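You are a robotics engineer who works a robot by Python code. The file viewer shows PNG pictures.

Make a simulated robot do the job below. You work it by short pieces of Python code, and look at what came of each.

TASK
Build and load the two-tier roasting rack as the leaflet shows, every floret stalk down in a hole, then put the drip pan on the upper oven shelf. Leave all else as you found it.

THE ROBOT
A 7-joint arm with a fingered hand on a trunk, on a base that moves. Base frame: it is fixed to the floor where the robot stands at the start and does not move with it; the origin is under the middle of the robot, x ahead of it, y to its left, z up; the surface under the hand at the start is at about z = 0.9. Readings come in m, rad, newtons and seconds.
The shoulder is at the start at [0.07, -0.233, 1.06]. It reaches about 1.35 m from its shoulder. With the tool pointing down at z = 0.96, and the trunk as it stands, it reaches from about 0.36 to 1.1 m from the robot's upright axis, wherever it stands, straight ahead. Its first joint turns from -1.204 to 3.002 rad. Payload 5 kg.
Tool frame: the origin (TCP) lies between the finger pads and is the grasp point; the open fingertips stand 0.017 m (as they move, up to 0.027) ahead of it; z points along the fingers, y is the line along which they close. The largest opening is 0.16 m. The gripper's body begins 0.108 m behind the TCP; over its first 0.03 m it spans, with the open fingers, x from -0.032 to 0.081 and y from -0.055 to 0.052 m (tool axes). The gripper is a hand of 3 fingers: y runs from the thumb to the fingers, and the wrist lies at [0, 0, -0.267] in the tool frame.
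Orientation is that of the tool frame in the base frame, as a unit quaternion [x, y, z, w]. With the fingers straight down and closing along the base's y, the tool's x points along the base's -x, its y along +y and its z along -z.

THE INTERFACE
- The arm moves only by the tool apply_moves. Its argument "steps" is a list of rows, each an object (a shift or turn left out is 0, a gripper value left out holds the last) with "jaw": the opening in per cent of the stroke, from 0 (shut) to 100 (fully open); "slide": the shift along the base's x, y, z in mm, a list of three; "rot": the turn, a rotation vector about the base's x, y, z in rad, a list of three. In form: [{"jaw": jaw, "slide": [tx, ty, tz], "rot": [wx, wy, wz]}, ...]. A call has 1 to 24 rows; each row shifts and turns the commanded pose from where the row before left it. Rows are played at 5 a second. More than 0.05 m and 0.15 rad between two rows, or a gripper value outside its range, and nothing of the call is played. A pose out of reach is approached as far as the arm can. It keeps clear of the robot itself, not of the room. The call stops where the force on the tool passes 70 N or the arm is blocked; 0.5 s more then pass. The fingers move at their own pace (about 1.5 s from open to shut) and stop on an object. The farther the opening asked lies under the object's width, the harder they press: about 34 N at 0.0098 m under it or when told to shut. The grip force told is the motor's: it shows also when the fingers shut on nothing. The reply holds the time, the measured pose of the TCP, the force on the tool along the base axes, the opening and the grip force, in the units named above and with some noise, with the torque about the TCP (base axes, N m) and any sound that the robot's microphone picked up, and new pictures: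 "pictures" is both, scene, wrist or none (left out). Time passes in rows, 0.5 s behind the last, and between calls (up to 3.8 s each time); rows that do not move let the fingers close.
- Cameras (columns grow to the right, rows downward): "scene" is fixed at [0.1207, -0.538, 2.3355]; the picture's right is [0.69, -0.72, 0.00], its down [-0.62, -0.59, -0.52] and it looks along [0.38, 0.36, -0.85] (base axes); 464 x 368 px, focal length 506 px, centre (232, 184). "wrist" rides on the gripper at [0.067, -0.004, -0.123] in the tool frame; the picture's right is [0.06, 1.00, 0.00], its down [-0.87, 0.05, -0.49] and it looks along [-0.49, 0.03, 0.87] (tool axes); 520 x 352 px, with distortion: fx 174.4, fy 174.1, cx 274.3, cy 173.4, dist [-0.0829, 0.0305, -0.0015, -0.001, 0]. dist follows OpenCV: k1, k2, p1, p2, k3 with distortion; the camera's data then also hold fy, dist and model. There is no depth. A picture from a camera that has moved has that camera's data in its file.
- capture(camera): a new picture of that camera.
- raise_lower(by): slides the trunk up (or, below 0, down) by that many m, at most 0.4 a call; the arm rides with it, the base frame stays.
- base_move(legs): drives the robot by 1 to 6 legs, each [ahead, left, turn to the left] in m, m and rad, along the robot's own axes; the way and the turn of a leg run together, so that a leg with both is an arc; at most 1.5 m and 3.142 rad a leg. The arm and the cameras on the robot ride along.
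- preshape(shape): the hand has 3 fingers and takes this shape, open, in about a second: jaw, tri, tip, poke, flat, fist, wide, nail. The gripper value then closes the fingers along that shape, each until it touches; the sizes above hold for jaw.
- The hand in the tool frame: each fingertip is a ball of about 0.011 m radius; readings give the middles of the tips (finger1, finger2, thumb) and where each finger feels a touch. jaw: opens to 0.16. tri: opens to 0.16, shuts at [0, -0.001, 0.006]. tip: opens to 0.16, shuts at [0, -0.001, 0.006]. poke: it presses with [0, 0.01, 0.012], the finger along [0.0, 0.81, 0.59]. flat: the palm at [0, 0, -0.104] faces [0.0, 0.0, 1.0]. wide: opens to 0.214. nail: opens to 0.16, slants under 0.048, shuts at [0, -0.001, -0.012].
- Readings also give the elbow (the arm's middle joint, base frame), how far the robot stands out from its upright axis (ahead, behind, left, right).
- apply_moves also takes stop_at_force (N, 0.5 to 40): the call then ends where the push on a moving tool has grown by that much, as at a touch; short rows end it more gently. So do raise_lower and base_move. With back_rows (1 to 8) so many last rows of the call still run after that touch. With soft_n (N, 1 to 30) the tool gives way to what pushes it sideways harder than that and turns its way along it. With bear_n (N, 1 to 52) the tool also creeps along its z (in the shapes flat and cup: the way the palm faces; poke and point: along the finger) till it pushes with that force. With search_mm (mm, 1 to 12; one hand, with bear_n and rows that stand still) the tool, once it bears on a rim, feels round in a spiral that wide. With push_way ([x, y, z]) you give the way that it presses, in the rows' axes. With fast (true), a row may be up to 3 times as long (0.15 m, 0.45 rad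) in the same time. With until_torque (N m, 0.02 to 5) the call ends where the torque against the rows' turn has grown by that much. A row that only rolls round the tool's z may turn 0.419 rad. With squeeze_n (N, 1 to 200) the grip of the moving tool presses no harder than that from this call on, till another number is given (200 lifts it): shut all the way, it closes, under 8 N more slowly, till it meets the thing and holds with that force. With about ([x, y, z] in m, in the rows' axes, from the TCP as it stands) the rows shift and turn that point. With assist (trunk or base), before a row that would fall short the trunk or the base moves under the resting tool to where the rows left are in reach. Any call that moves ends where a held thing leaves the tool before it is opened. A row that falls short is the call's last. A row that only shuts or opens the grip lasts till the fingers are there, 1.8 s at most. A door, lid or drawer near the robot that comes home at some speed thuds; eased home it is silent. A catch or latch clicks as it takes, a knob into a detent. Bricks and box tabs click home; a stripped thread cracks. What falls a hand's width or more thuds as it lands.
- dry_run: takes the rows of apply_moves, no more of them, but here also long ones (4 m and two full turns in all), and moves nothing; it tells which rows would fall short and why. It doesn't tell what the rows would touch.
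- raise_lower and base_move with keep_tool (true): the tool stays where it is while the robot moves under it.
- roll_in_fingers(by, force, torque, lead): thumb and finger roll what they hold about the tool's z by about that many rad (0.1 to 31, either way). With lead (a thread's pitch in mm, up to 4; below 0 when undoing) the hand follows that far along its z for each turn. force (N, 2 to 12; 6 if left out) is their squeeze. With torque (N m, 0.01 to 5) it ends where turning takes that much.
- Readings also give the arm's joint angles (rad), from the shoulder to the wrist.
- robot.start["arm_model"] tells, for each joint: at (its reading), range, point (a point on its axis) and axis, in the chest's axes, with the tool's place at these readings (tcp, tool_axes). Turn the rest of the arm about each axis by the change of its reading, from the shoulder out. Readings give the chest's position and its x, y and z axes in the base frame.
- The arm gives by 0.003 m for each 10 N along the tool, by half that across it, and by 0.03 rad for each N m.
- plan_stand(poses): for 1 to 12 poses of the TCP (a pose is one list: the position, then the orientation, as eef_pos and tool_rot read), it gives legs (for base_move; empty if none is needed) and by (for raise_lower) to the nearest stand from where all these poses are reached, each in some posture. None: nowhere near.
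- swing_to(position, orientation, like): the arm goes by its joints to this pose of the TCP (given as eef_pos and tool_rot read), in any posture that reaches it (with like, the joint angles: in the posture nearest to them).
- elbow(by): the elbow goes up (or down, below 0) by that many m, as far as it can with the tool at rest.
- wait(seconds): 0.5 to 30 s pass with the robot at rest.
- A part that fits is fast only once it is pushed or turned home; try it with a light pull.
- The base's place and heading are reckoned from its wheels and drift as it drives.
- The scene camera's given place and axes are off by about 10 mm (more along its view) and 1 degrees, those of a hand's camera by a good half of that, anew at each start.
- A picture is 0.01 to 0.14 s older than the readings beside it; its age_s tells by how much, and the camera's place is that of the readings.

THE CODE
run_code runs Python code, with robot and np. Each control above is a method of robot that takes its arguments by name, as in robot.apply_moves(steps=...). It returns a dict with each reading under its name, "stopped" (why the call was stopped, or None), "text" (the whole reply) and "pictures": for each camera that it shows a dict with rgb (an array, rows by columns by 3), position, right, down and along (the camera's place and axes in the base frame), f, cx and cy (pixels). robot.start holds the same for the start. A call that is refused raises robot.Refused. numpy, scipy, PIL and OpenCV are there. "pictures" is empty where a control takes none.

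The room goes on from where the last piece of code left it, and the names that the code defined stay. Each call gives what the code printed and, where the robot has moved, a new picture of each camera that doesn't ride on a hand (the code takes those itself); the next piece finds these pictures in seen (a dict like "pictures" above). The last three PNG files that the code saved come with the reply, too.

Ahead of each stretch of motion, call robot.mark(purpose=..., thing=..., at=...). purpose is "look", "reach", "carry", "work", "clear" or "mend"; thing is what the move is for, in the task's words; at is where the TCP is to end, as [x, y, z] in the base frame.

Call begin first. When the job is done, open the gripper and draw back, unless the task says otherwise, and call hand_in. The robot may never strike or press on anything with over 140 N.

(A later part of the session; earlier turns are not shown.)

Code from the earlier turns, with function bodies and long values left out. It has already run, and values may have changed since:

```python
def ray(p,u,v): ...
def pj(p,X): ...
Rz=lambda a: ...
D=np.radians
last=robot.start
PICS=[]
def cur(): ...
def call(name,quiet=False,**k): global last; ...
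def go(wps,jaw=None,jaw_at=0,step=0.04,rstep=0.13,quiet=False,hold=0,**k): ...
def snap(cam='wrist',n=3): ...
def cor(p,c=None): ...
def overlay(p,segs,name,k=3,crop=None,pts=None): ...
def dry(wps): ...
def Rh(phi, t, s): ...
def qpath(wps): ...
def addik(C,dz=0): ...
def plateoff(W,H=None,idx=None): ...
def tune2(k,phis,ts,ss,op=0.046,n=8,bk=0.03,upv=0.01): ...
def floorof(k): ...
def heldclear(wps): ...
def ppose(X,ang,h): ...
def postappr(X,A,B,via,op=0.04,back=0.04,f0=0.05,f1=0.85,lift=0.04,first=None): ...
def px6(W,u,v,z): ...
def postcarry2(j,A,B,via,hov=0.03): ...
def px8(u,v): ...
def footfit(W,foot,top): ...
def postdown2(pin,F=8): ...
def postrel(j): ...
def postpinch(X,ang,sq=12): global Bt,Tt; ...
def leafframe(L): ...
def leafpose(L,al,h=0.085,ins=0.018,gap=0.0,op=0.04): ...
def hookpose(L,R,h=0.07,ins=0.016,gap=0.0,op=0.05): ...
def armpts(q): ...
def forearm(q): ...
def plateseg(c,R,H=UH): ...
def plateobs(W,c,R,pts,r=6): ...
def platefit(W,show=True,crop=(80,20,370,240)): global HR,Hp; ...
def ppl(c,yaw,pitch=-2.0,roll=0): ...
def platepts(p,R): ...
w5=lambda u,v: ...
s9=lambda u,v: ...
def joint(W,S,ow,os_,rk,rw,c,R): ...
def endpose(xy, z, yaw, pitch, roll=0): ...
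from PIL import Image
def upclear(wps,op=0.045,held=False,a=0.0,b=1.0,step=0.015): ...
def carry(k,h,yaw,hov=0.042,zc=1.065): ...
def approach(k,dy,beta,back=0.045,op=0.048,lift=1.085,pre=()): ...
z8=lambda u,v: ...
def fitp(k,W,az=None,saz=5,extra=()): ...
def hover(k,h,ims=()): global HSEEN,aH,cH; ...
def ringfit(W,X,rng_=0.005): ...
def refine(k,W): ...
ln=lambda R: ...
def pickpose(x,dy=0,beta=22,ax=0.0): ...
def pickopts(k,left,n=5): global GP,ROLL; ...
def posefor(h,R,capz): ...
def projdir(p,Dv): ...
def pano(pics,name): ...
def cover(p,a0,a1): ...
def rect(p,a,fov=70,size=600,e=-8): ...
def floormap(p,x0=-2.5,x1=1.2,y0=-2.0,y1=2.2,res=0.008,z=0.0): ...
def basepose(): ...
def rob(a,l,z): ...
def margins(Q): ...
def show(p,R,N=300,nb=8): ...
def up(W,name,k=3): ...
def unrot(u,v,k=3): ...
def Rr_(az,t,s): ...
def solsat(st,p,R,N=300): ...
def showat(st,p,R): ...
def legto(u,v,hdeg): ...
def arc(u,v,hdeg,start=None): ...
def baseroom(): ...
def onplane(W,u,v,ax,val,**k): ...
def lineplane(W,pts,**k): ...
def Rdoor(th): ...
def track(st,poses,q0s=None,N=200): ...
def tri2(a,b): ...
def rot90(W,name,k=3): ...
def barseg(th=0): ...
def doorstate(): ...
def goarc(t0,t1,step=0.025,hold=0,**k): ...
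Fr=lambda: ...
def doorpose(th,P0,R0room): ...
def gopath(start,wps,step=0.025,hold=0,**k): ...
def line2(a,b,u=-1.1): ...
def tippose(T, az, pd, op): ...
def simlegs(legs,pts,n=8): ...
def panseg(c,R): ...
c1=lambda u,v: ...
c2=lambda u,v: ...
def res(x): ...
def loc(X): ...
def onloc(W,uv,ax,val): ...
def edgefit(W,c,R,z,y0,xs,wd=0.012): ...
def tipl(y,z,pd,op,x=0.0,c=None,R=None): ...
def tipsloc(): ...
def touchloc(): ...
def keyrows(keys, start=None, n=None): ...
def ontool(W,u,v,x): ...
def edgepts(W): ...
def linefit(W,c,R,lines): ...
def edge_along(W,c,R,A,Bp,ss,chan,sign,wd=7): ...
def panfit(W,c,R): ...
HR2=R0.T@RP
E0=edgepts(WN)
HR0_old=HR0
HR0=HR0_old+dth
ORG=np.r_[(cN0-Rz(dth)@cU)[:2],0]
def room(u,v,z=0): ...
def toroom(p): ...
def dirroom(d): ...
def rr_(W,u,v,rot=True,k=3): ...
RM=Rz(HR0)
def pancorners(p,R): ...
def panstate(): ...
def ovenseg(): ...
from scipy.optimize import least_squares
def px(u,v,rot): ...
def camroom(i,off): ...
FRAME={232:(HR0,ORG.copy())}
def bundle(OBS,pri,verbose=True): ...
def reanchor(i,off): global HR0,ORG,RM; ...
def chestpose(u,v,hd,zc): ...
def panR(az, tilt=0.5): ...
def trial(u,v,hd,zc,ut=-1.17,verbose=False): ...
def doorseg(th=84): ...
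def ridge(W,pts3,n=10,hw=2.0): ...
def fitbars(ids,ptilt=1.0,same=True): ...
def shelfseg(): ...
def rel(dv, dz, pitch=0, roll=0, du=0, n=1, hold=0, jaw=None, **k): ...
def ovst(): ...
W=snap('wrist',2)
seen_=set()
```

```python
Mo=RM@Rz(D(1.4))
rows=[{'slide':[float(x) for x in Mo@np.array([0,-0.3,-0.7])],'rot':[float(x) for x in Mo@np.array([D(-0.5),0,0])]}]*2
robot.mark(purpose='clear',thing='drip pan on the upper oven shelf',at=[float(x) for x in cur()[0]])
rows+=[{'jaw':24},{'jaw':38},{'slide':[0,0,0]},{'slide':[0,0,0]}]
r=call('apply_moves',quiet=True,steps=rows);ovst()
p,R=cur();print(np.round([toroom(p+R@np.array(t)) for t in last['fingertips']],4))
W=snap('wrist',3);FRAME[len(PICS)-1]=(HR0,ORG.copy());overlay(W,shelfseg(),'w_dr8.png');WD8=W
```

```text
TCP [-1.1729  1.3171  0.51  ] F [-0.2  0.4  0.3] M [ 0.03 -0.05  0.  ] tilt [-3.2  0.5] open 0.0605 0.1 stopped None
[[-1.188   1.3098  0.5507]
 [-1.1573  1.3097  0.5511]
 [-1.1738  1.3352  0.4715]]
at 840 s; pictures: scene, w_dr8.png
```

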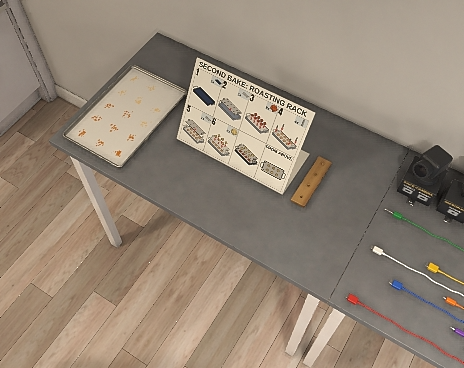

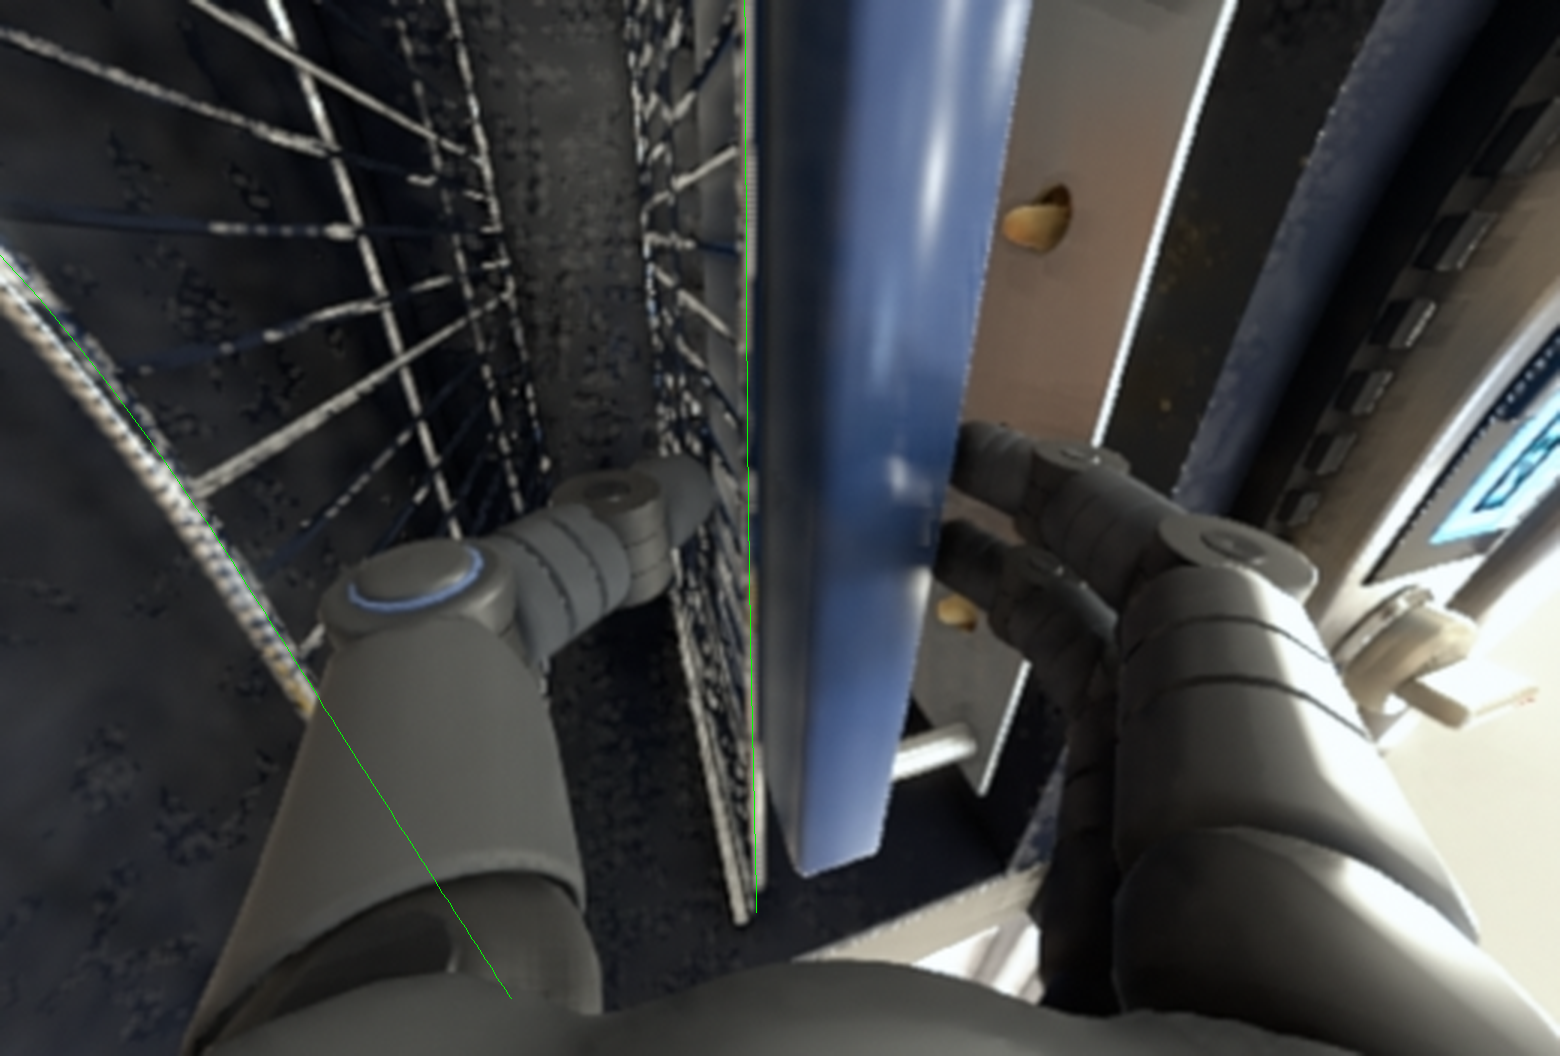

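```python
c=cor(WD8);p,R=cur()
def panfit(W,lines,pts,x0,show=True):
    c=cor(W)
    def pose(x):return room(*x[:3]),RM@Rz(x[3])
    def f(x):
        cc,Rp=pose(x);r=[]
        for (y,z),uvs in lines:
            n=np.cross(Rp[:,0],cc+Rp@[0,y,z]-c['position']);n/=np.linalg.norm(n);r+=[n@ray(c,*px(*uv,False))*174 for uv in uvs]
        for X,uv in pts:r+=list(pj(c,cc+Rp@np.array(X))[0]-px(*uv,False))
        return np.array(r)
    s=least_squares(f,x0)
    if show:print(np.round(s.x[:3],4),'yaw %.1f'%np.degrees(s.x[3]),'res',np.round(s.fun,1))
    return s.x
s=plateseg(np.zeros(3),np.eye(3));print([np.round(np.mean(np.array(a)[:-1],0),4).tolist() for a in s]);print(np.round(s[0],4))
```

```text
[[0.0, 0.0, 0.0], [0.075, 0.036, 0.0], [0.075, -0.036, 0.0], [-0.0, 0.036, 0.0], [-0.0, -0.036, 0.0], [-0.075, 0.036, 0.0], [-0.075, -0.036, 0.0], [-0.132, 0.058, 0.0], [-0.132, -0.058, 0.0], [0.132, 0.058, 0.0], [0.132, -0.058, 0.0], [0.147, -0.0067, 0.016], [-0.147, -0.0067, 0.016]]
[[ 0.151  0.075  0.   ]
 [ 0.151 -0.075  0.   ]
 [-0.151 -0.075  0.   ]
 [-0.151  0.075  0.   ]
 [ 0.151  0.075  0.   ]]
at 840 s; pictures: none, as the robot has not moved
```

```python
xP=panfit(WD8,[((-.0815,-.0545),[(1029,0),(995,230),(961,420),(910,690)]),((-.075,-0.001),[(1227,0),(1165,220),(1098,440),(1025,670)]),((-.0815,-0.091),[(850,100),(830,400),(812,700)])],
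 [((.151,-.075,-0.001),(985,793)),((.1565,-.0815,-.091),(805,875)),((.1565,-.0815,-.0545),(878,852)),((-.075,-.036,-0.002),(1047,217))],[-1.17,1.386,0.593,0.02])
overlay(WD8,panseg(room(*xP[:3]),RM@Rz(xP[3]))+plateseg(room(*xP[:3]),RM@Rz(xP[3])),'w_dr8f.png');
```

```text
[-1.1742  1.3819  0.5934] yaw 0.1 res [-1.6 -0.7 -1.4 -1.8  0.2  1.5  0.5 -0.   2.2  1.2  0.5 -0.  -1.1 -1.3  0.7  2.1 -1.3  0.7  0.9]
at 840 s; pictures: w_dr8f.png
```

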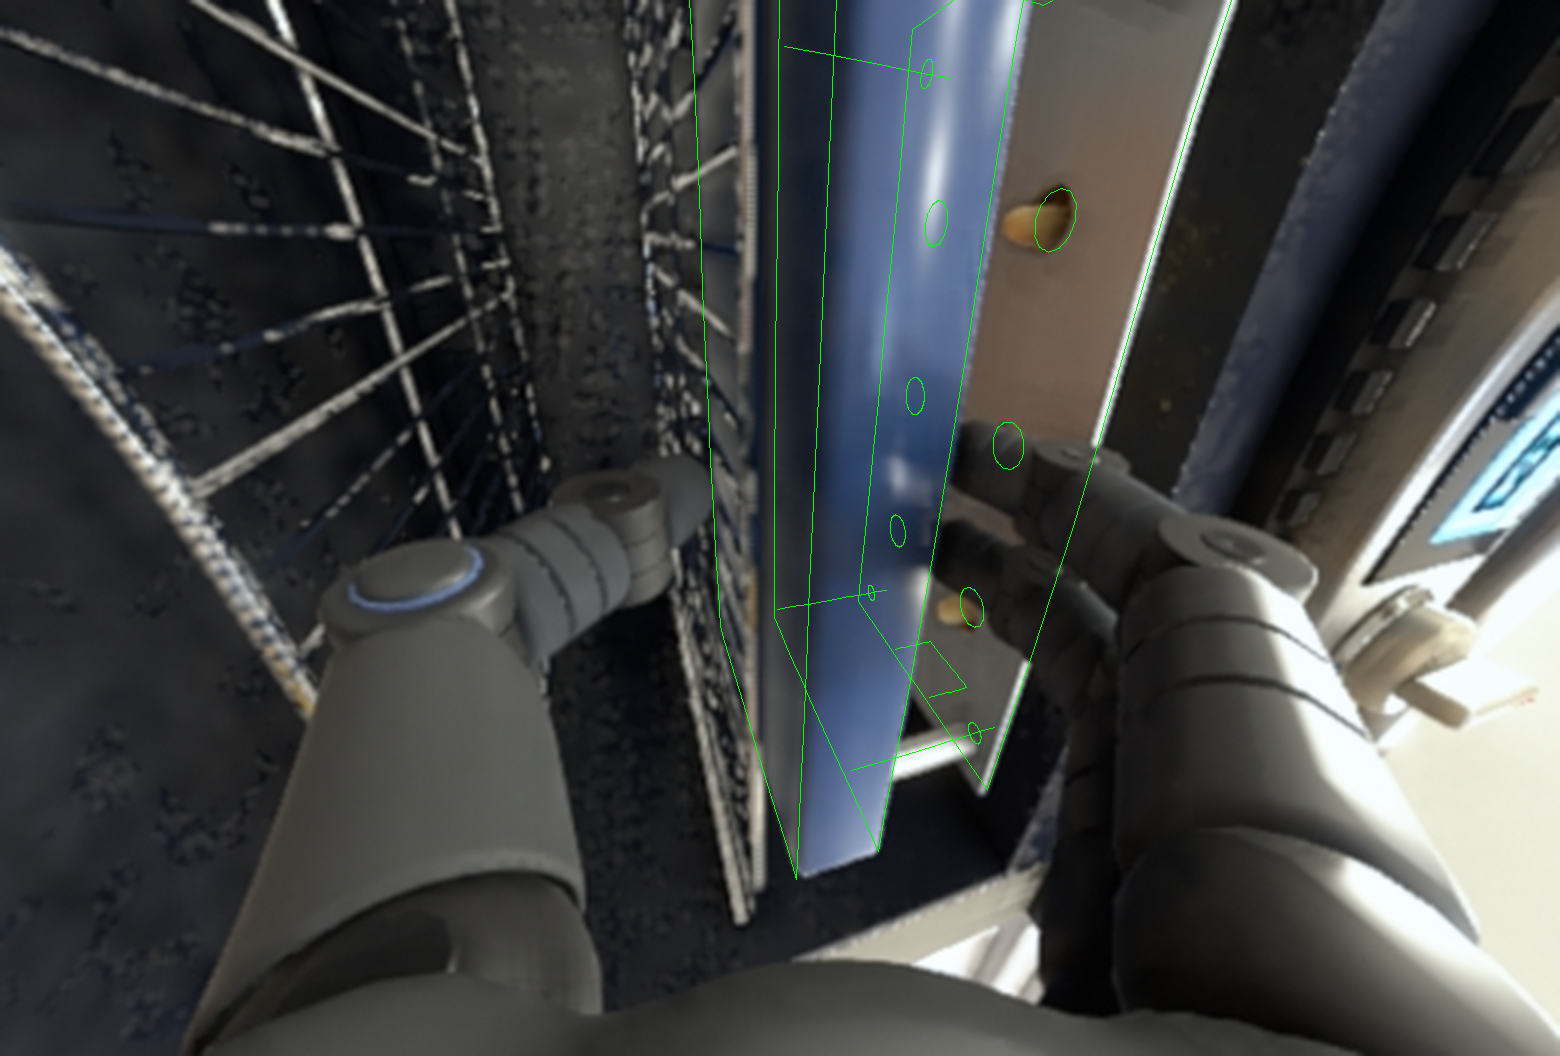

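```python
def tipP(T,pu,az=91,op=0.0605):
    R=RM@Rh(az,90+pu,90);return room(*T)-R@[0,op/2+0.011,0.006],R
wps=[tipP((-1.173,1.298,0.556),21),tipP((-1.173,1.279,0.551),19),tipP((-1.174,1.276,0.534),16),tipP((-1.174,1.283,0.524),15)]
push=tipP((-1.176,1.386,0.524),15)
print(dry(wps+[push])[:300]);Qs,em=qpath(wps+[push]);print(np.round(Qs.min(0),2),np.round(Qs.max(0),2),em)
print(np.round([toroom(x) for x in armpts(Qs[-1])],3))
robot.mark(purpose='reach',thing="drip pan's near wall",at=[float(x) for x in wps[-1][0]])
r=go(wps,step=0.014,rstep=0.06,quiet=True);ovst()
p,R=cur();print(np.round([toroom(p+R@np.array(t)) for t in last['fingertips']],4))
W=snap('wrist',2);FRAME[len(PICS)-1]=(HR0,ORG.copy());overlay(W,shelfseg()+panseg(room(*xP[:3]),RM@Rz(xP[3])),'w_dr9.png');WD9=W
```

```text
every row is in reach
[ 0.32 -0.12  0.18  1.1   0.97  0.42 -0.06] [ 0.41 -0.03  0.3   1.26  1.07  0.47 -0.01] 5.277176369021028e-06
[[-0.594  0.658  1.   ]
 [-0.567  0.742  1.   ]
 [-0.632  0.759  0.845]
 [-0.813  0.819  0.5  ]
 [-1.169  1.04   0.429]
 [-1.172  1.133  0.414]
 [-1.172  1.186  0.428]]
TCP [-1.1729  1.2873  0.4826] F [ 0.1 -0.3  0.2] M [-0.03  0.01 -0.04] tilt [-8.1  0. ] open 0.0605 0.0 stopped None
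[[-1.1885  1.2837  0.5237]
 [-1.1578  1.283   0.5243]
 [-1.173   1.302   0.4427]]
at 842 s; pictures: scene, w_dr9.png
```

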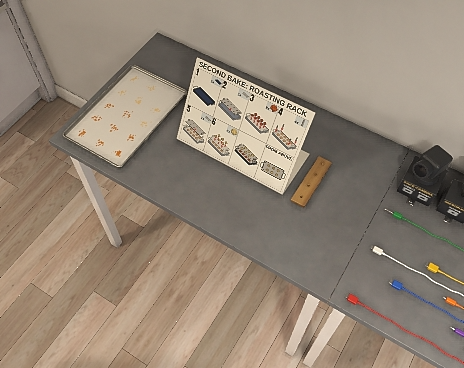

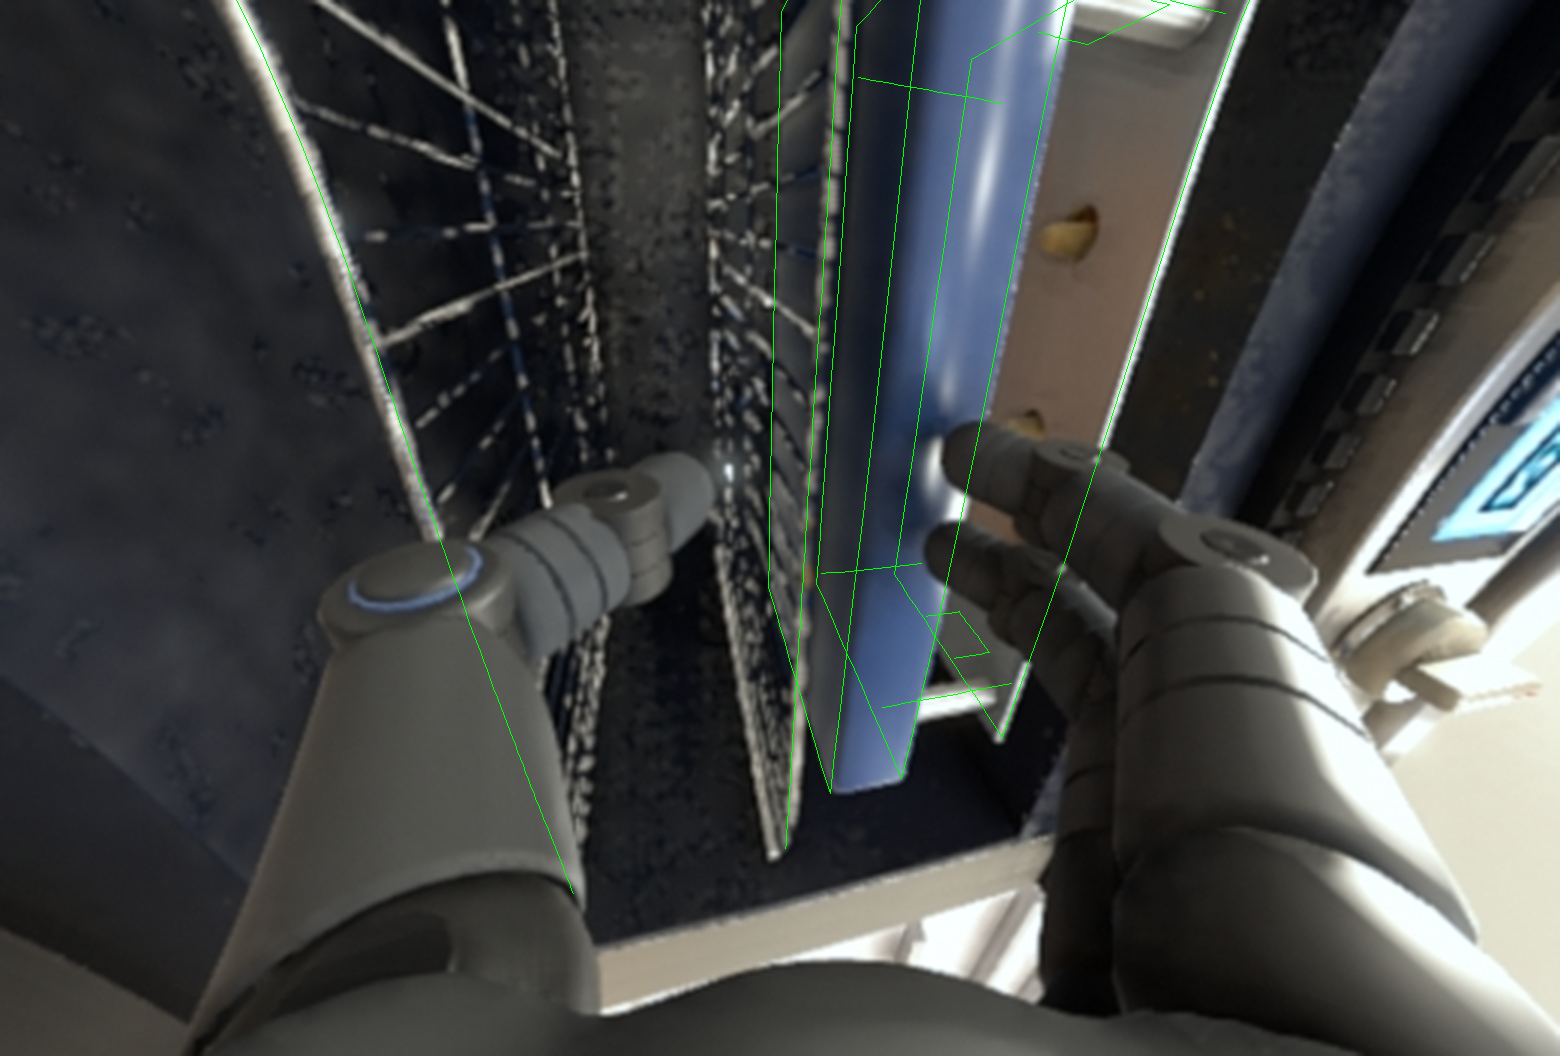

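```python
robot.mark(purpose='work',thing='drip pan onto the upper oven shelf',at=[float(x) for x in push[0]])
r=rel(45,0,n=5,stop_at_force=28)
p,R=cur();print(np.round([toroom(p+R@np.array(t)) for t in last['fingertips']],4))
W=snap('wrist',2);FRAME[len(PICS)-1]=(HR0,ORG.copy())
Tm=np.mean([toroom(p+R@np.array(t)) for t in last['fingertips'][:2]],0)
overlay(W,shelfseg()+panseg(room(xP[0],Tm[1]+0.011+0.0815,xP[2]),RM@Rz(D(1))),'w_dr10.png');WD10=W
```

```text
TCP [-1.1744  1.3282  0.4815] F [-0.3 -9.   0.9] M [ 0.41  0.02 -0.1 ] tilt [-7.5 -0.1] open 0.0594 0.1 stopped None
  > touch: [[0.0152, 0.0402, 0.019], [-0.0162, 0.0418, 0.0188], -]
[[-1.1899  1.3228  0.5215]
 [-1.1593  1.3247  0.5233]
 [-1.1744  1.3433  0.4418]]
at 844 s; pictures: scene, w_dr10.png
```

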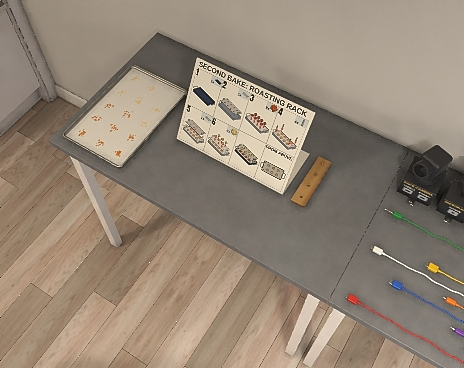

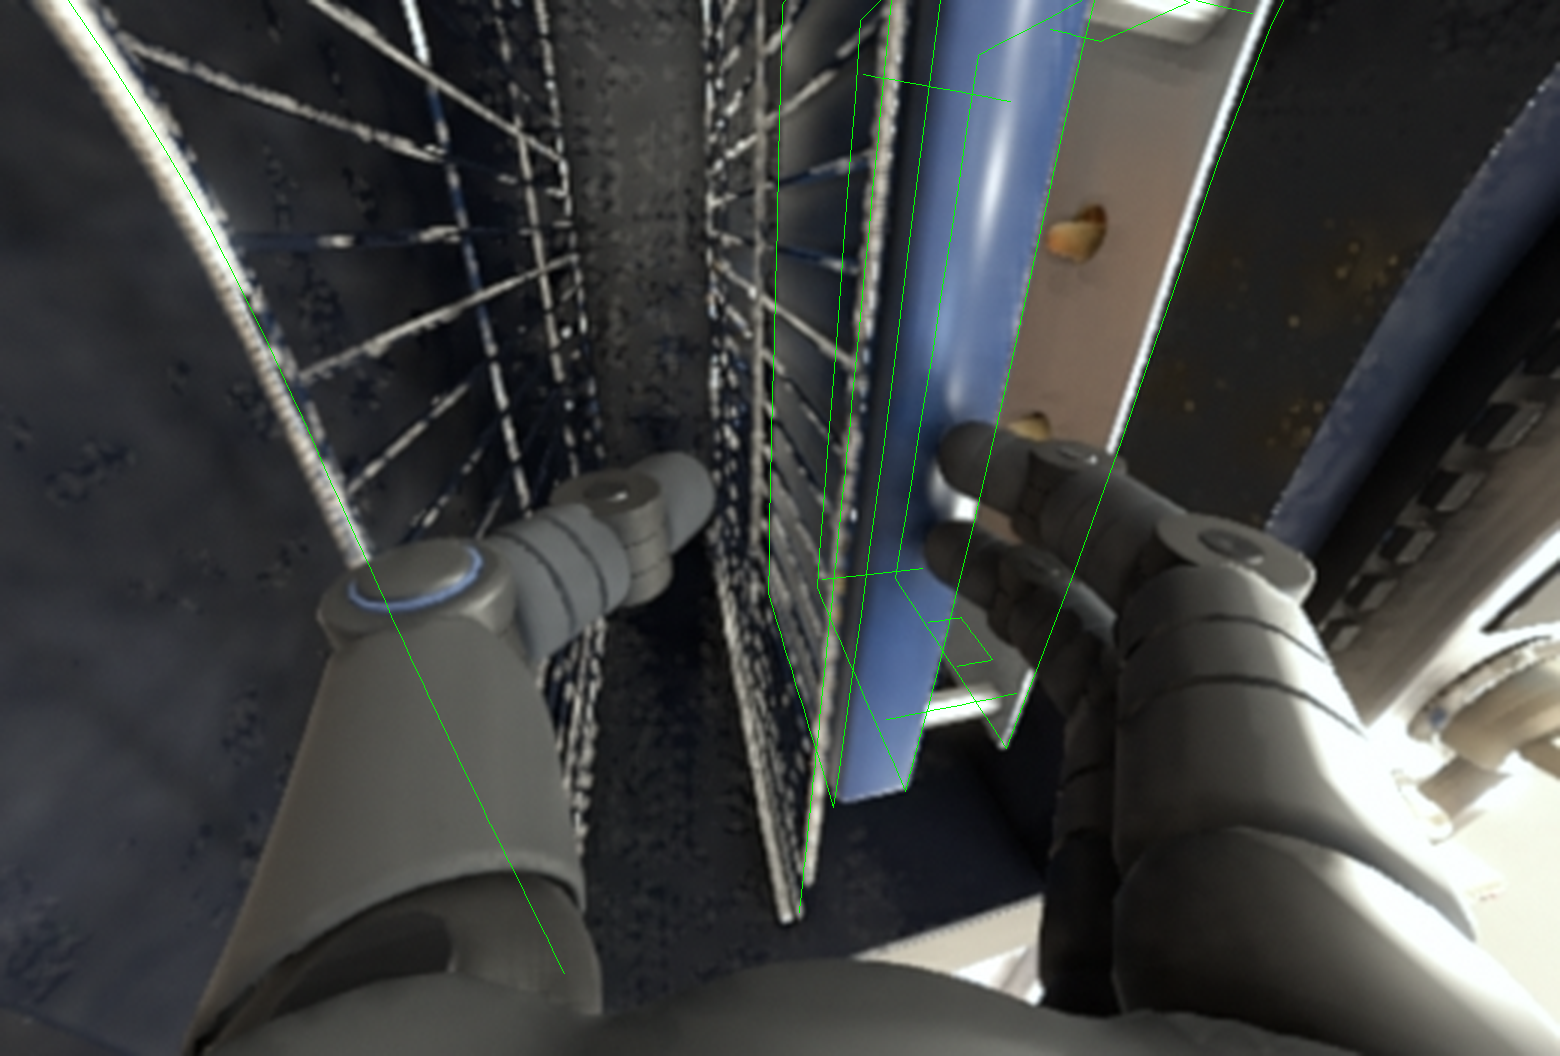

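```python
r=rel(66,1,n=7,stop_at_force=18)
p,R=cur();print(np.round([toroom(p+R@np.array(t)) for t in last['fingertips']],4))
W=snap('wrist',2);FRAME[len(PICS)-1]=(HR0,ORG.copy())
Tm=np.mean([toroom(p+R@np.array(t)) for t in last['fingertips'][:2]],0)
overlay(W,shelfseg()+panseg(room(xP[0]-0.002,Tm[1]+0.012+0.0815,xP[2]),RM@Rz(D(1))),'w_dr11.png');WD11=W
```

```text
TCP [-1.1751  1.3932  0.4823] F [ 0.9 -7.8 -0.2] M [ 0.32  0.03 -0.03] tilt [-7.7 -0. ] open 0.0591 0.1 stopped None
  > touch: [[0.0154, 0.04, 0.0188], [-0.016, 0.0392, 0.0183], -]
[[-1.1903  1.389   0.5228]
 [-1.1599  1.3901  0.5231]
 [-1.1753  1.4082  0.4425]]
at 847 s; pictures: scene, w_dr11.png
```

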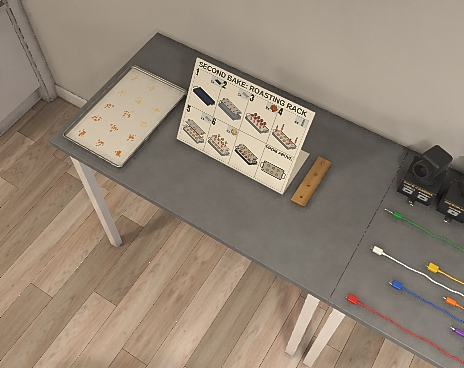

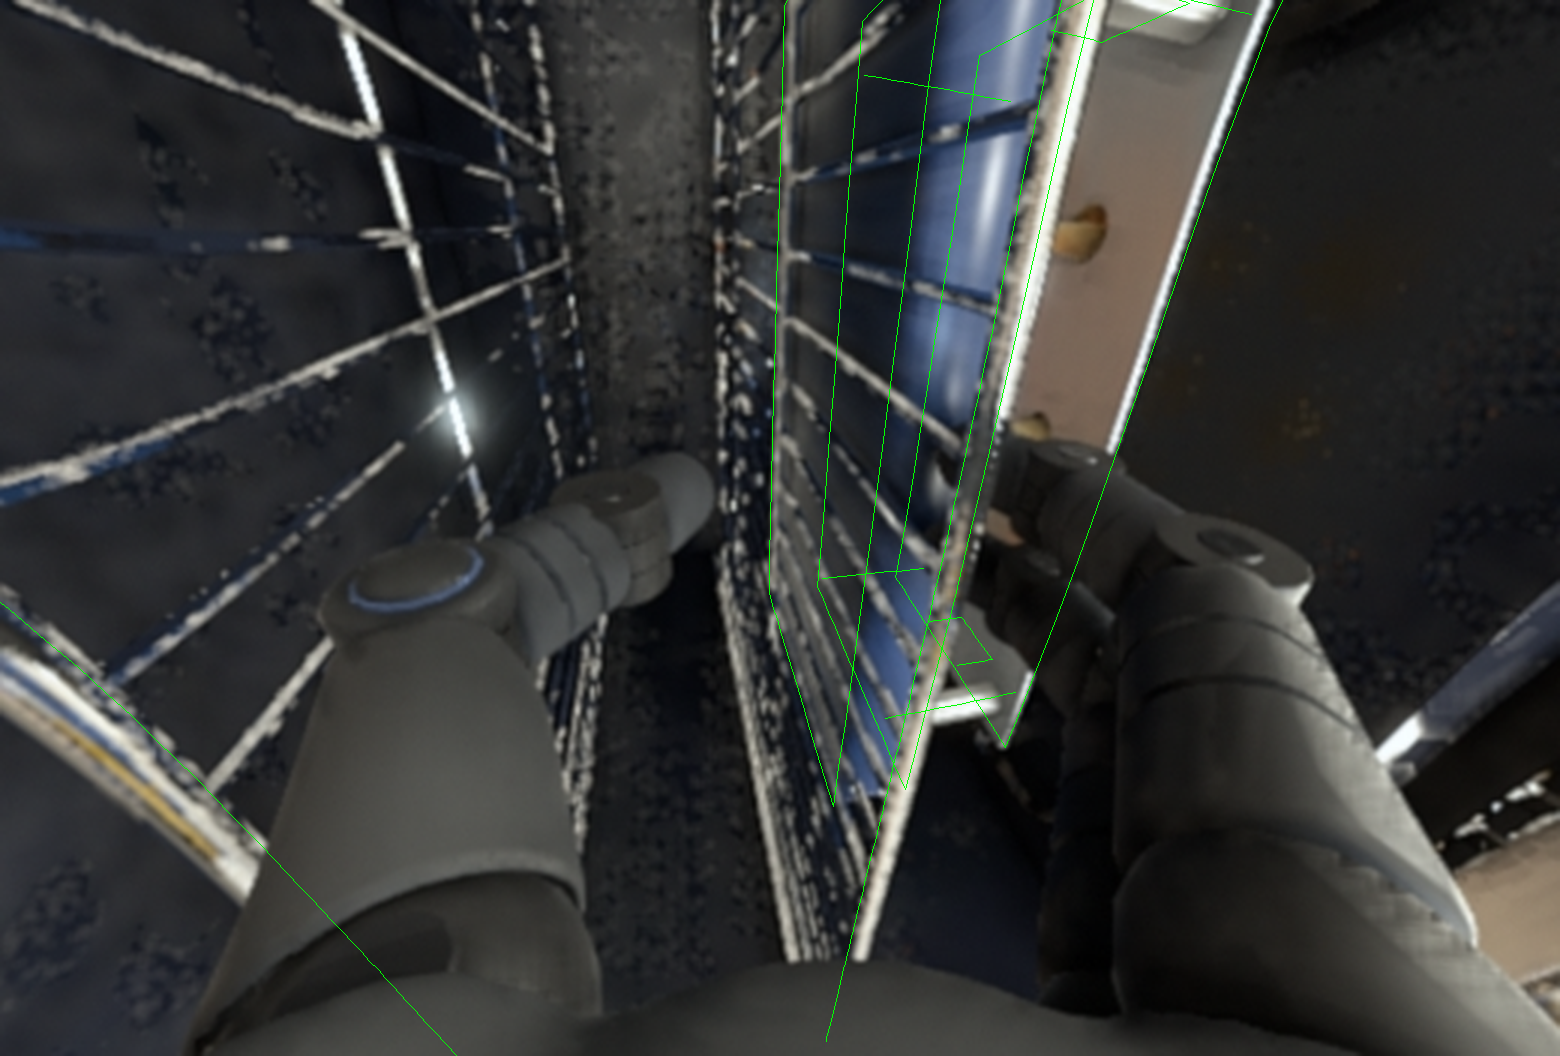

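```python
for i in range(207,215):print(i,np.round(PICS[i]['q'],2),np.round(Rz(-HR0_old)@PICS[i]['tcp'],3))
p,R=cur()
w1=(p+RM@[0.002,-0.095,0.001],R);w2=(room(-1.16,1.255,0.53),Rr_(95,98,90));w3=(room(-1.15,1.235,0.592),Rr_(102,90,90))
Qs,em=qpath([w1,w2,w3]);print(np.round(Qs[::2],2),em);print(np.round([toroom(x) for x in armpts(Qs[-1])],3))
print(dry([w1,w2,w3])[:300])
w4=(room(-1.22,0.98,0.56),Rr_(145,88,130));w5=(room(-1.26,0.74,0.50),Rr_(180,88,174))
Qs,em=qpath([w1,w2,w3,w4,w5]);print(np.round(Qs[::2],2),em);print(np.round([toroom(armpts(q)[3]) for q in Qs[::2]],3))
print(dry([w1,w2,w3,w4,w5])[:300])
```

```text
207 [-0.06  0.59 -0.2   1.9  -0.05 -0.23  0.57] [-0.692  1.198  0.662]
208 [ 0.35  0.53 -0.27  1.72 -0.21 -0.3   0.65] [-0.868  1.225  0.652]
209 [ 0.35  0.53 -0.27  1.72 -0.21 -0.3   0.65] [-0.868  1.23   0.654]
210 [ 0.32  0.5  -0.37  1.78 -0.07 -0.34  0.42] [-0.867  1.159  0.635]
211 [ 0.23  0.26 -0.86  1.4   0.49  0.09 -0.7 ] [-0.862  0.878  0.354]
212 [ 0.29  0.08 -0.94  0.84  0.62  0.46 -0.89] [-0.861  0.854  0.186]
213 [ 0.29  0.07 -0.93  0.84  0.62  0.46 -0.88] [-0.862  0.852  0.184]
214 [ 0.08  0.06 -0.71  2.11  1.2  -0.45 -2.05] [-0.698  0.982  0.618]
[[ 0.41 -0.    0.26  1.09  1.02  0.4   0.02]
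 [ 0.34 -0.09  0.23  1.21  1.04  0.43 -0.05]
 [ 0.23 -0.11  0.11  1.5   1.05  0.21 -0.19]
 [ 0.16 -0.07  0.02  1.81  1.06 -0.14 -0.37]] 5.268936398670051e-06
[[-0.594  0.658  1.   ]
 [-0.567  0.742  1.   ]
 [-0.595  0.74   0.834]
 [-0.697  0.747  0.452]
 [-1.08   0.882  0.58 ]
 [-1.095  0.974  0.592]
 [-1.106  1.028  0.592]]
every row is in reach
[[ 0.41 -0.    0.26  1.09  1.02  0.4   0.02]
 [ 0.34 -0.09  0.23  1.21  1.04  0.43 -0.05]
 [ 0.22 -0.11  0.1   1.51  1.05  0.19 -0.2 ]
 [ 0.15 -0.06  0.01  1.82  1.05 -0.15 -0.36]
 [ 0.05 -0.02 -0.12  1.94  1.   -0.3  -0.14]
 [-0.03  0.06 -0.25  2.02  0.92 -0.39  0.15]
 [-0.09  0.17 -0.36  2.05  0.79 -0.38  0.49]
 [-0.11  0.24 -0.45  2.07  0.69 -0.41  0.8 ]
 [-0.11  0.3  -0.53  2.07  0.56 -0.41  1.14]
 [-0.09  0.34 -0.6   2.03  0.42 -0.33  1.48]] 5.266107854464344e-06
[[-0.808  0.83   0.499]
 [-0.791  0.77   0.484]
 [-0.737  0.737  0.463]
 [-0.693  0.746  0.451]
 [-0.634  0.749  0.441]
 [-0.576  0.774  0.438]
 [-0.529  0.814  0.443]
 [-0.506  0.844  0.45 ]
 [-0.497  0.874  0.457]
 [-0.5    0.894  0.462]]
every row is in reach
at 847 s; pictures: scene
```

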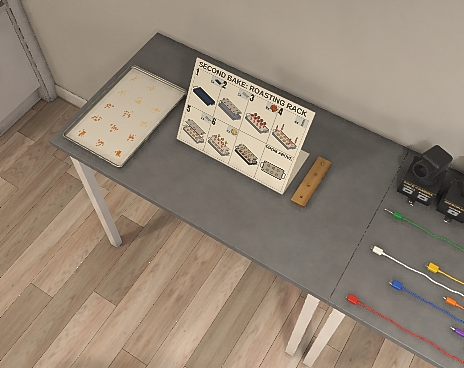

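```python
p,R=cur()
w1=(p+RM@[0.002,-0.095,0.001],R);w2=(room(-1.19,1.262,0.53),Rr_(93,98,90));w3=(room(-1.225,1.245,0.595),Rr_(100,90,90))
w4=(room(-1.38,1.05,0.56),Rr_(140,88,50));w5=(room(-1.40,0.78,0.48),Rr_(180,88,8))
Qs,em=qpath([w1,w2,w3,w4,w5]);print(np.round(Qs[::2],2),em);E=np.array([toroom(armpts(q)[3]) for q in Qs[::2]]);print(np.round(np.c_[E,np.linalg.norm(E[:,:2]-baseroom()[:2],axis=1)],3))
robot.mark(purpose='clear',thing='drip pan on the upper oven shelf',at=[float(x) for x in w3[0]])
r=go([w1,w2,w3],step=0.028,rstep=0.1)
W=snap('wrist',5);FRAME[len(PICS)-1]=(HR0,ORG.copy());WD12=W
def upright(W,name,crop=None,k=5,gam=0.7):
    a=np.clip(W['rgb'],0,255)/255.;im=Image.fromarray((a**gam*255).astype('uint8')).rotate(90,expand=True)
    if crop: im=im.crop(crop)
    im.resize((im.width*k,im.height*k),Image.LANCZOS).save(name)
up(W,'w_dr12.png');upright(W,'w_dr12u.png',(20,170,300,330))
```

```text
[[ 0.41 -0.    0.26  1.09  1.02  0.4   0.02]
 [ 0.34 -0.09  0.23  1.21  1.04  0.43 -0.05]
 [ 0.3  -0.13  0.13  1.42  1.07  0.24 -0.19]
 [ 0.3  -0.1   0.03  1.61  1.08 -0.06 -0.35]
 [ 0.24 -0.03 -0.12  1.65  1.02 -0.13 -0.47]
 [ 0.21  0.06 -0.26  1.67  0.94 -0.22 -0.58]
 [ 0.21  0.14 -0.38  1.69  0.84 -0.34 -0.68]
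 [ 0.2   0.23 -0.51  1.7   0.75 -0.34 -0.74]
 [ 0.2   0.31 -0.63  1.71  0.66 -0.29 -0.82]
 [ 0.22  0.37 -0.75  1.71  0.57 -0.26 -0.91]
 [ 0.28  0.42 -0.86  1.7   0.45 -0.27 -1.  ]] 5.7795556127818944e-06
[[-0.808  0.83   0.499  0.405]
 [-0.791  0.771  0.485  0.349]
 [-0.776  0.739  0.477  0.314]
 [-0.776  0.752  0.477  0.324]
 [-0.733  0.776  0.463  0.319]
 [-0.702  0.811  0.458  0.337]
 [-0.691  0.853  0.462  0.372]
 [-0.668  0.892  0.467  0.403]
 [-0.65   0.926  0.475  0.433]
 [-0.649  0.958  0.487  0.464]
 [-0.664  0.985  0.502  0.493]]
t 849.6 pos [-1.4748, 0.9535, 0.5945] F [-0.1, -0.2, -0.1] M [0.0, -0.02, 0.02] open 0.06 grip 0.1 q [ 0.31 -0.13  0.06  1.63  1.05 -0.06 -0.38] stopped None
  > joints allow a turn about the tool's z of: [0.175, -2.793]
at 850 s; pictures: scene, w_dr12.png, w_dr12u.png
```

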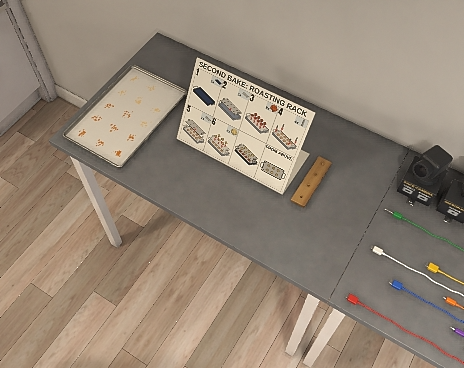

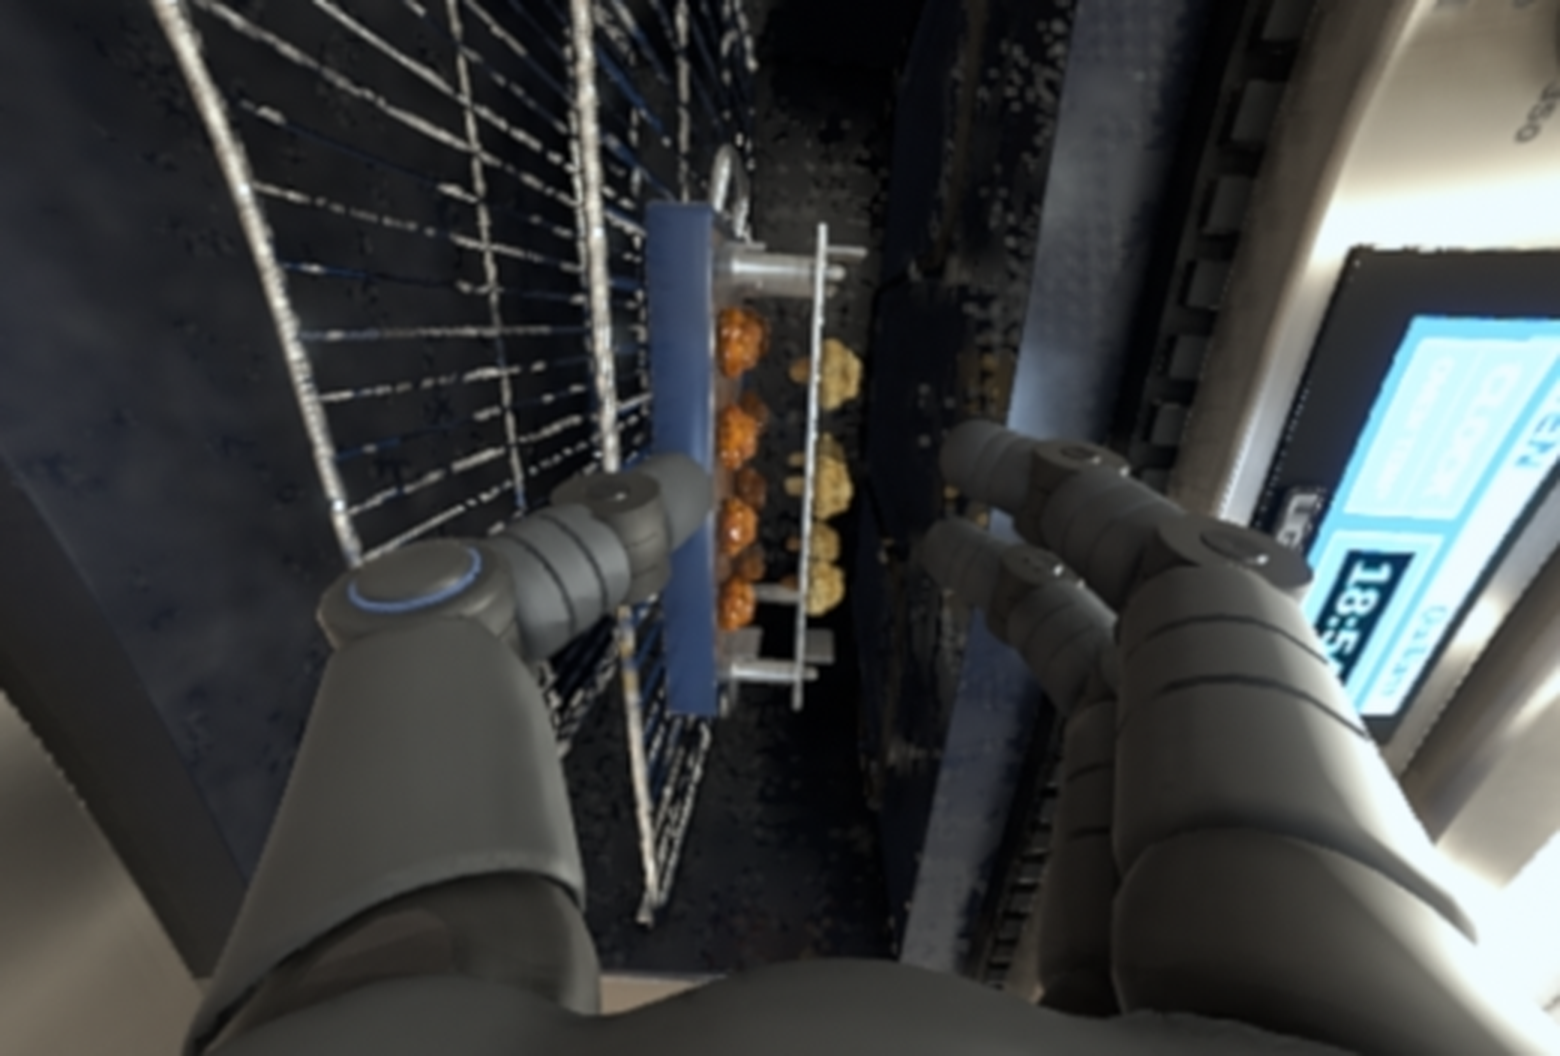

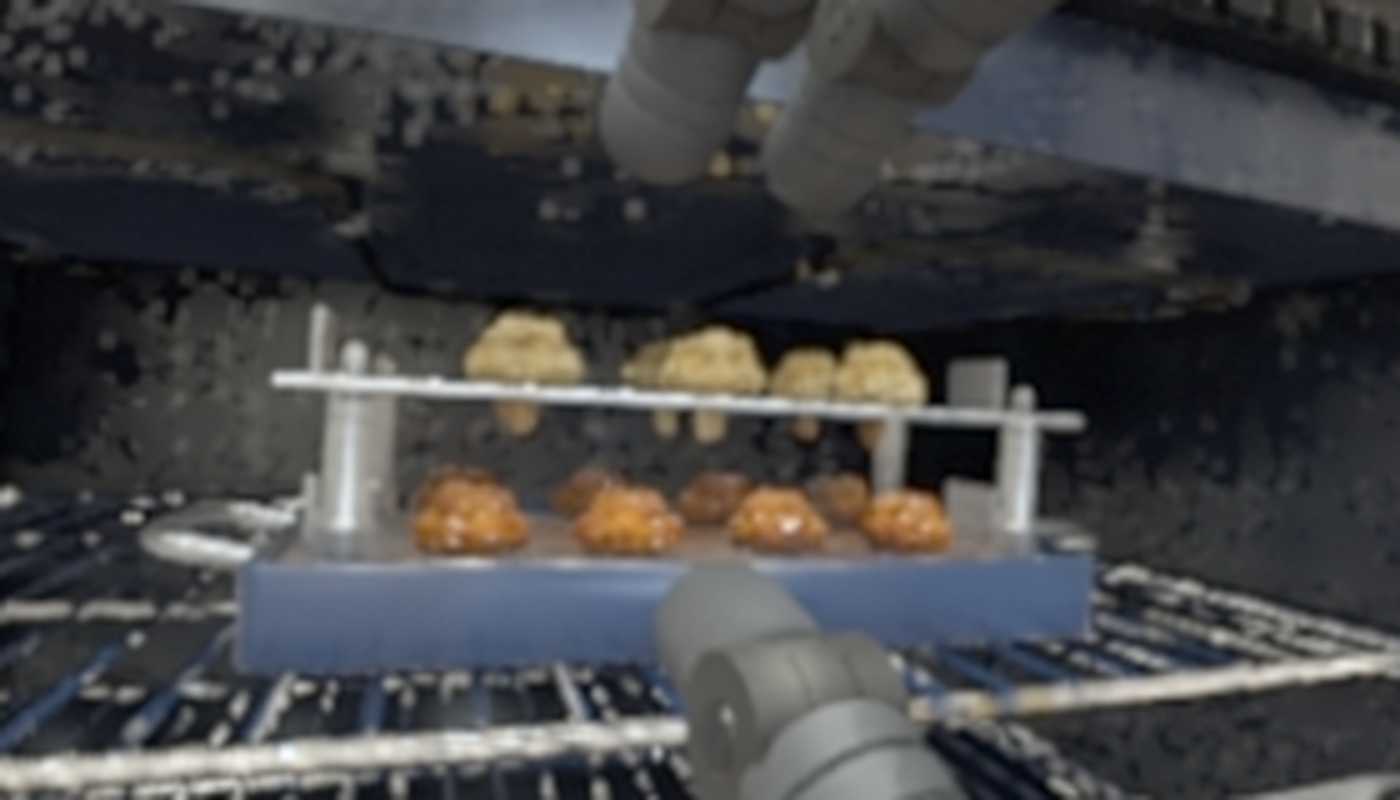

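```python
robot.mark(purpose='reach',thing="oven door's bar",at=[float(x) for x in room(-0.861,0.854,0.186)])
print(dry([w4,w5])[:200])
r=go([w4],jaw=42,step=0.04,rstep=0.13)
W=snap('wrist',5);FRAME[len(PICS)-1]=(HR0,ORG.copy());WD13=W
up(W,'w_dr13.png');uv=pj(cor(W),room(-1.177,1.483,0.58))[0];print(uv)
a=np.clip(W['rgb'],0,255)/255.;im=Image.fromarray((a**0.7*255).astype('uint8')).crop((int(uv[0])-70,int(uv[1])-70,int(uv[0])+70,int(uv[1])+70)).resize((1120,1120),Image.LANCZOS).rotate(130);im.save('w_dr13u.png')
```

```text
every row is in reach
t 852.0 pos [-1.5809, 0.7247, 0.5627] F [-0.8, 0.2, -0.5] M [0.0, -0.03, -0.01] open 0.0666 grip 0.0 q [ 0.18  0.04 -0.27  1.71  0.68 -0.33 -0.82] stopped None
  > joints allow a turn about the tool's z of: [0.873, -2.618]
[155.9286 267.7295]
at 852 s; pictures: scene, w_dr13.png, w_dr13u.png
```

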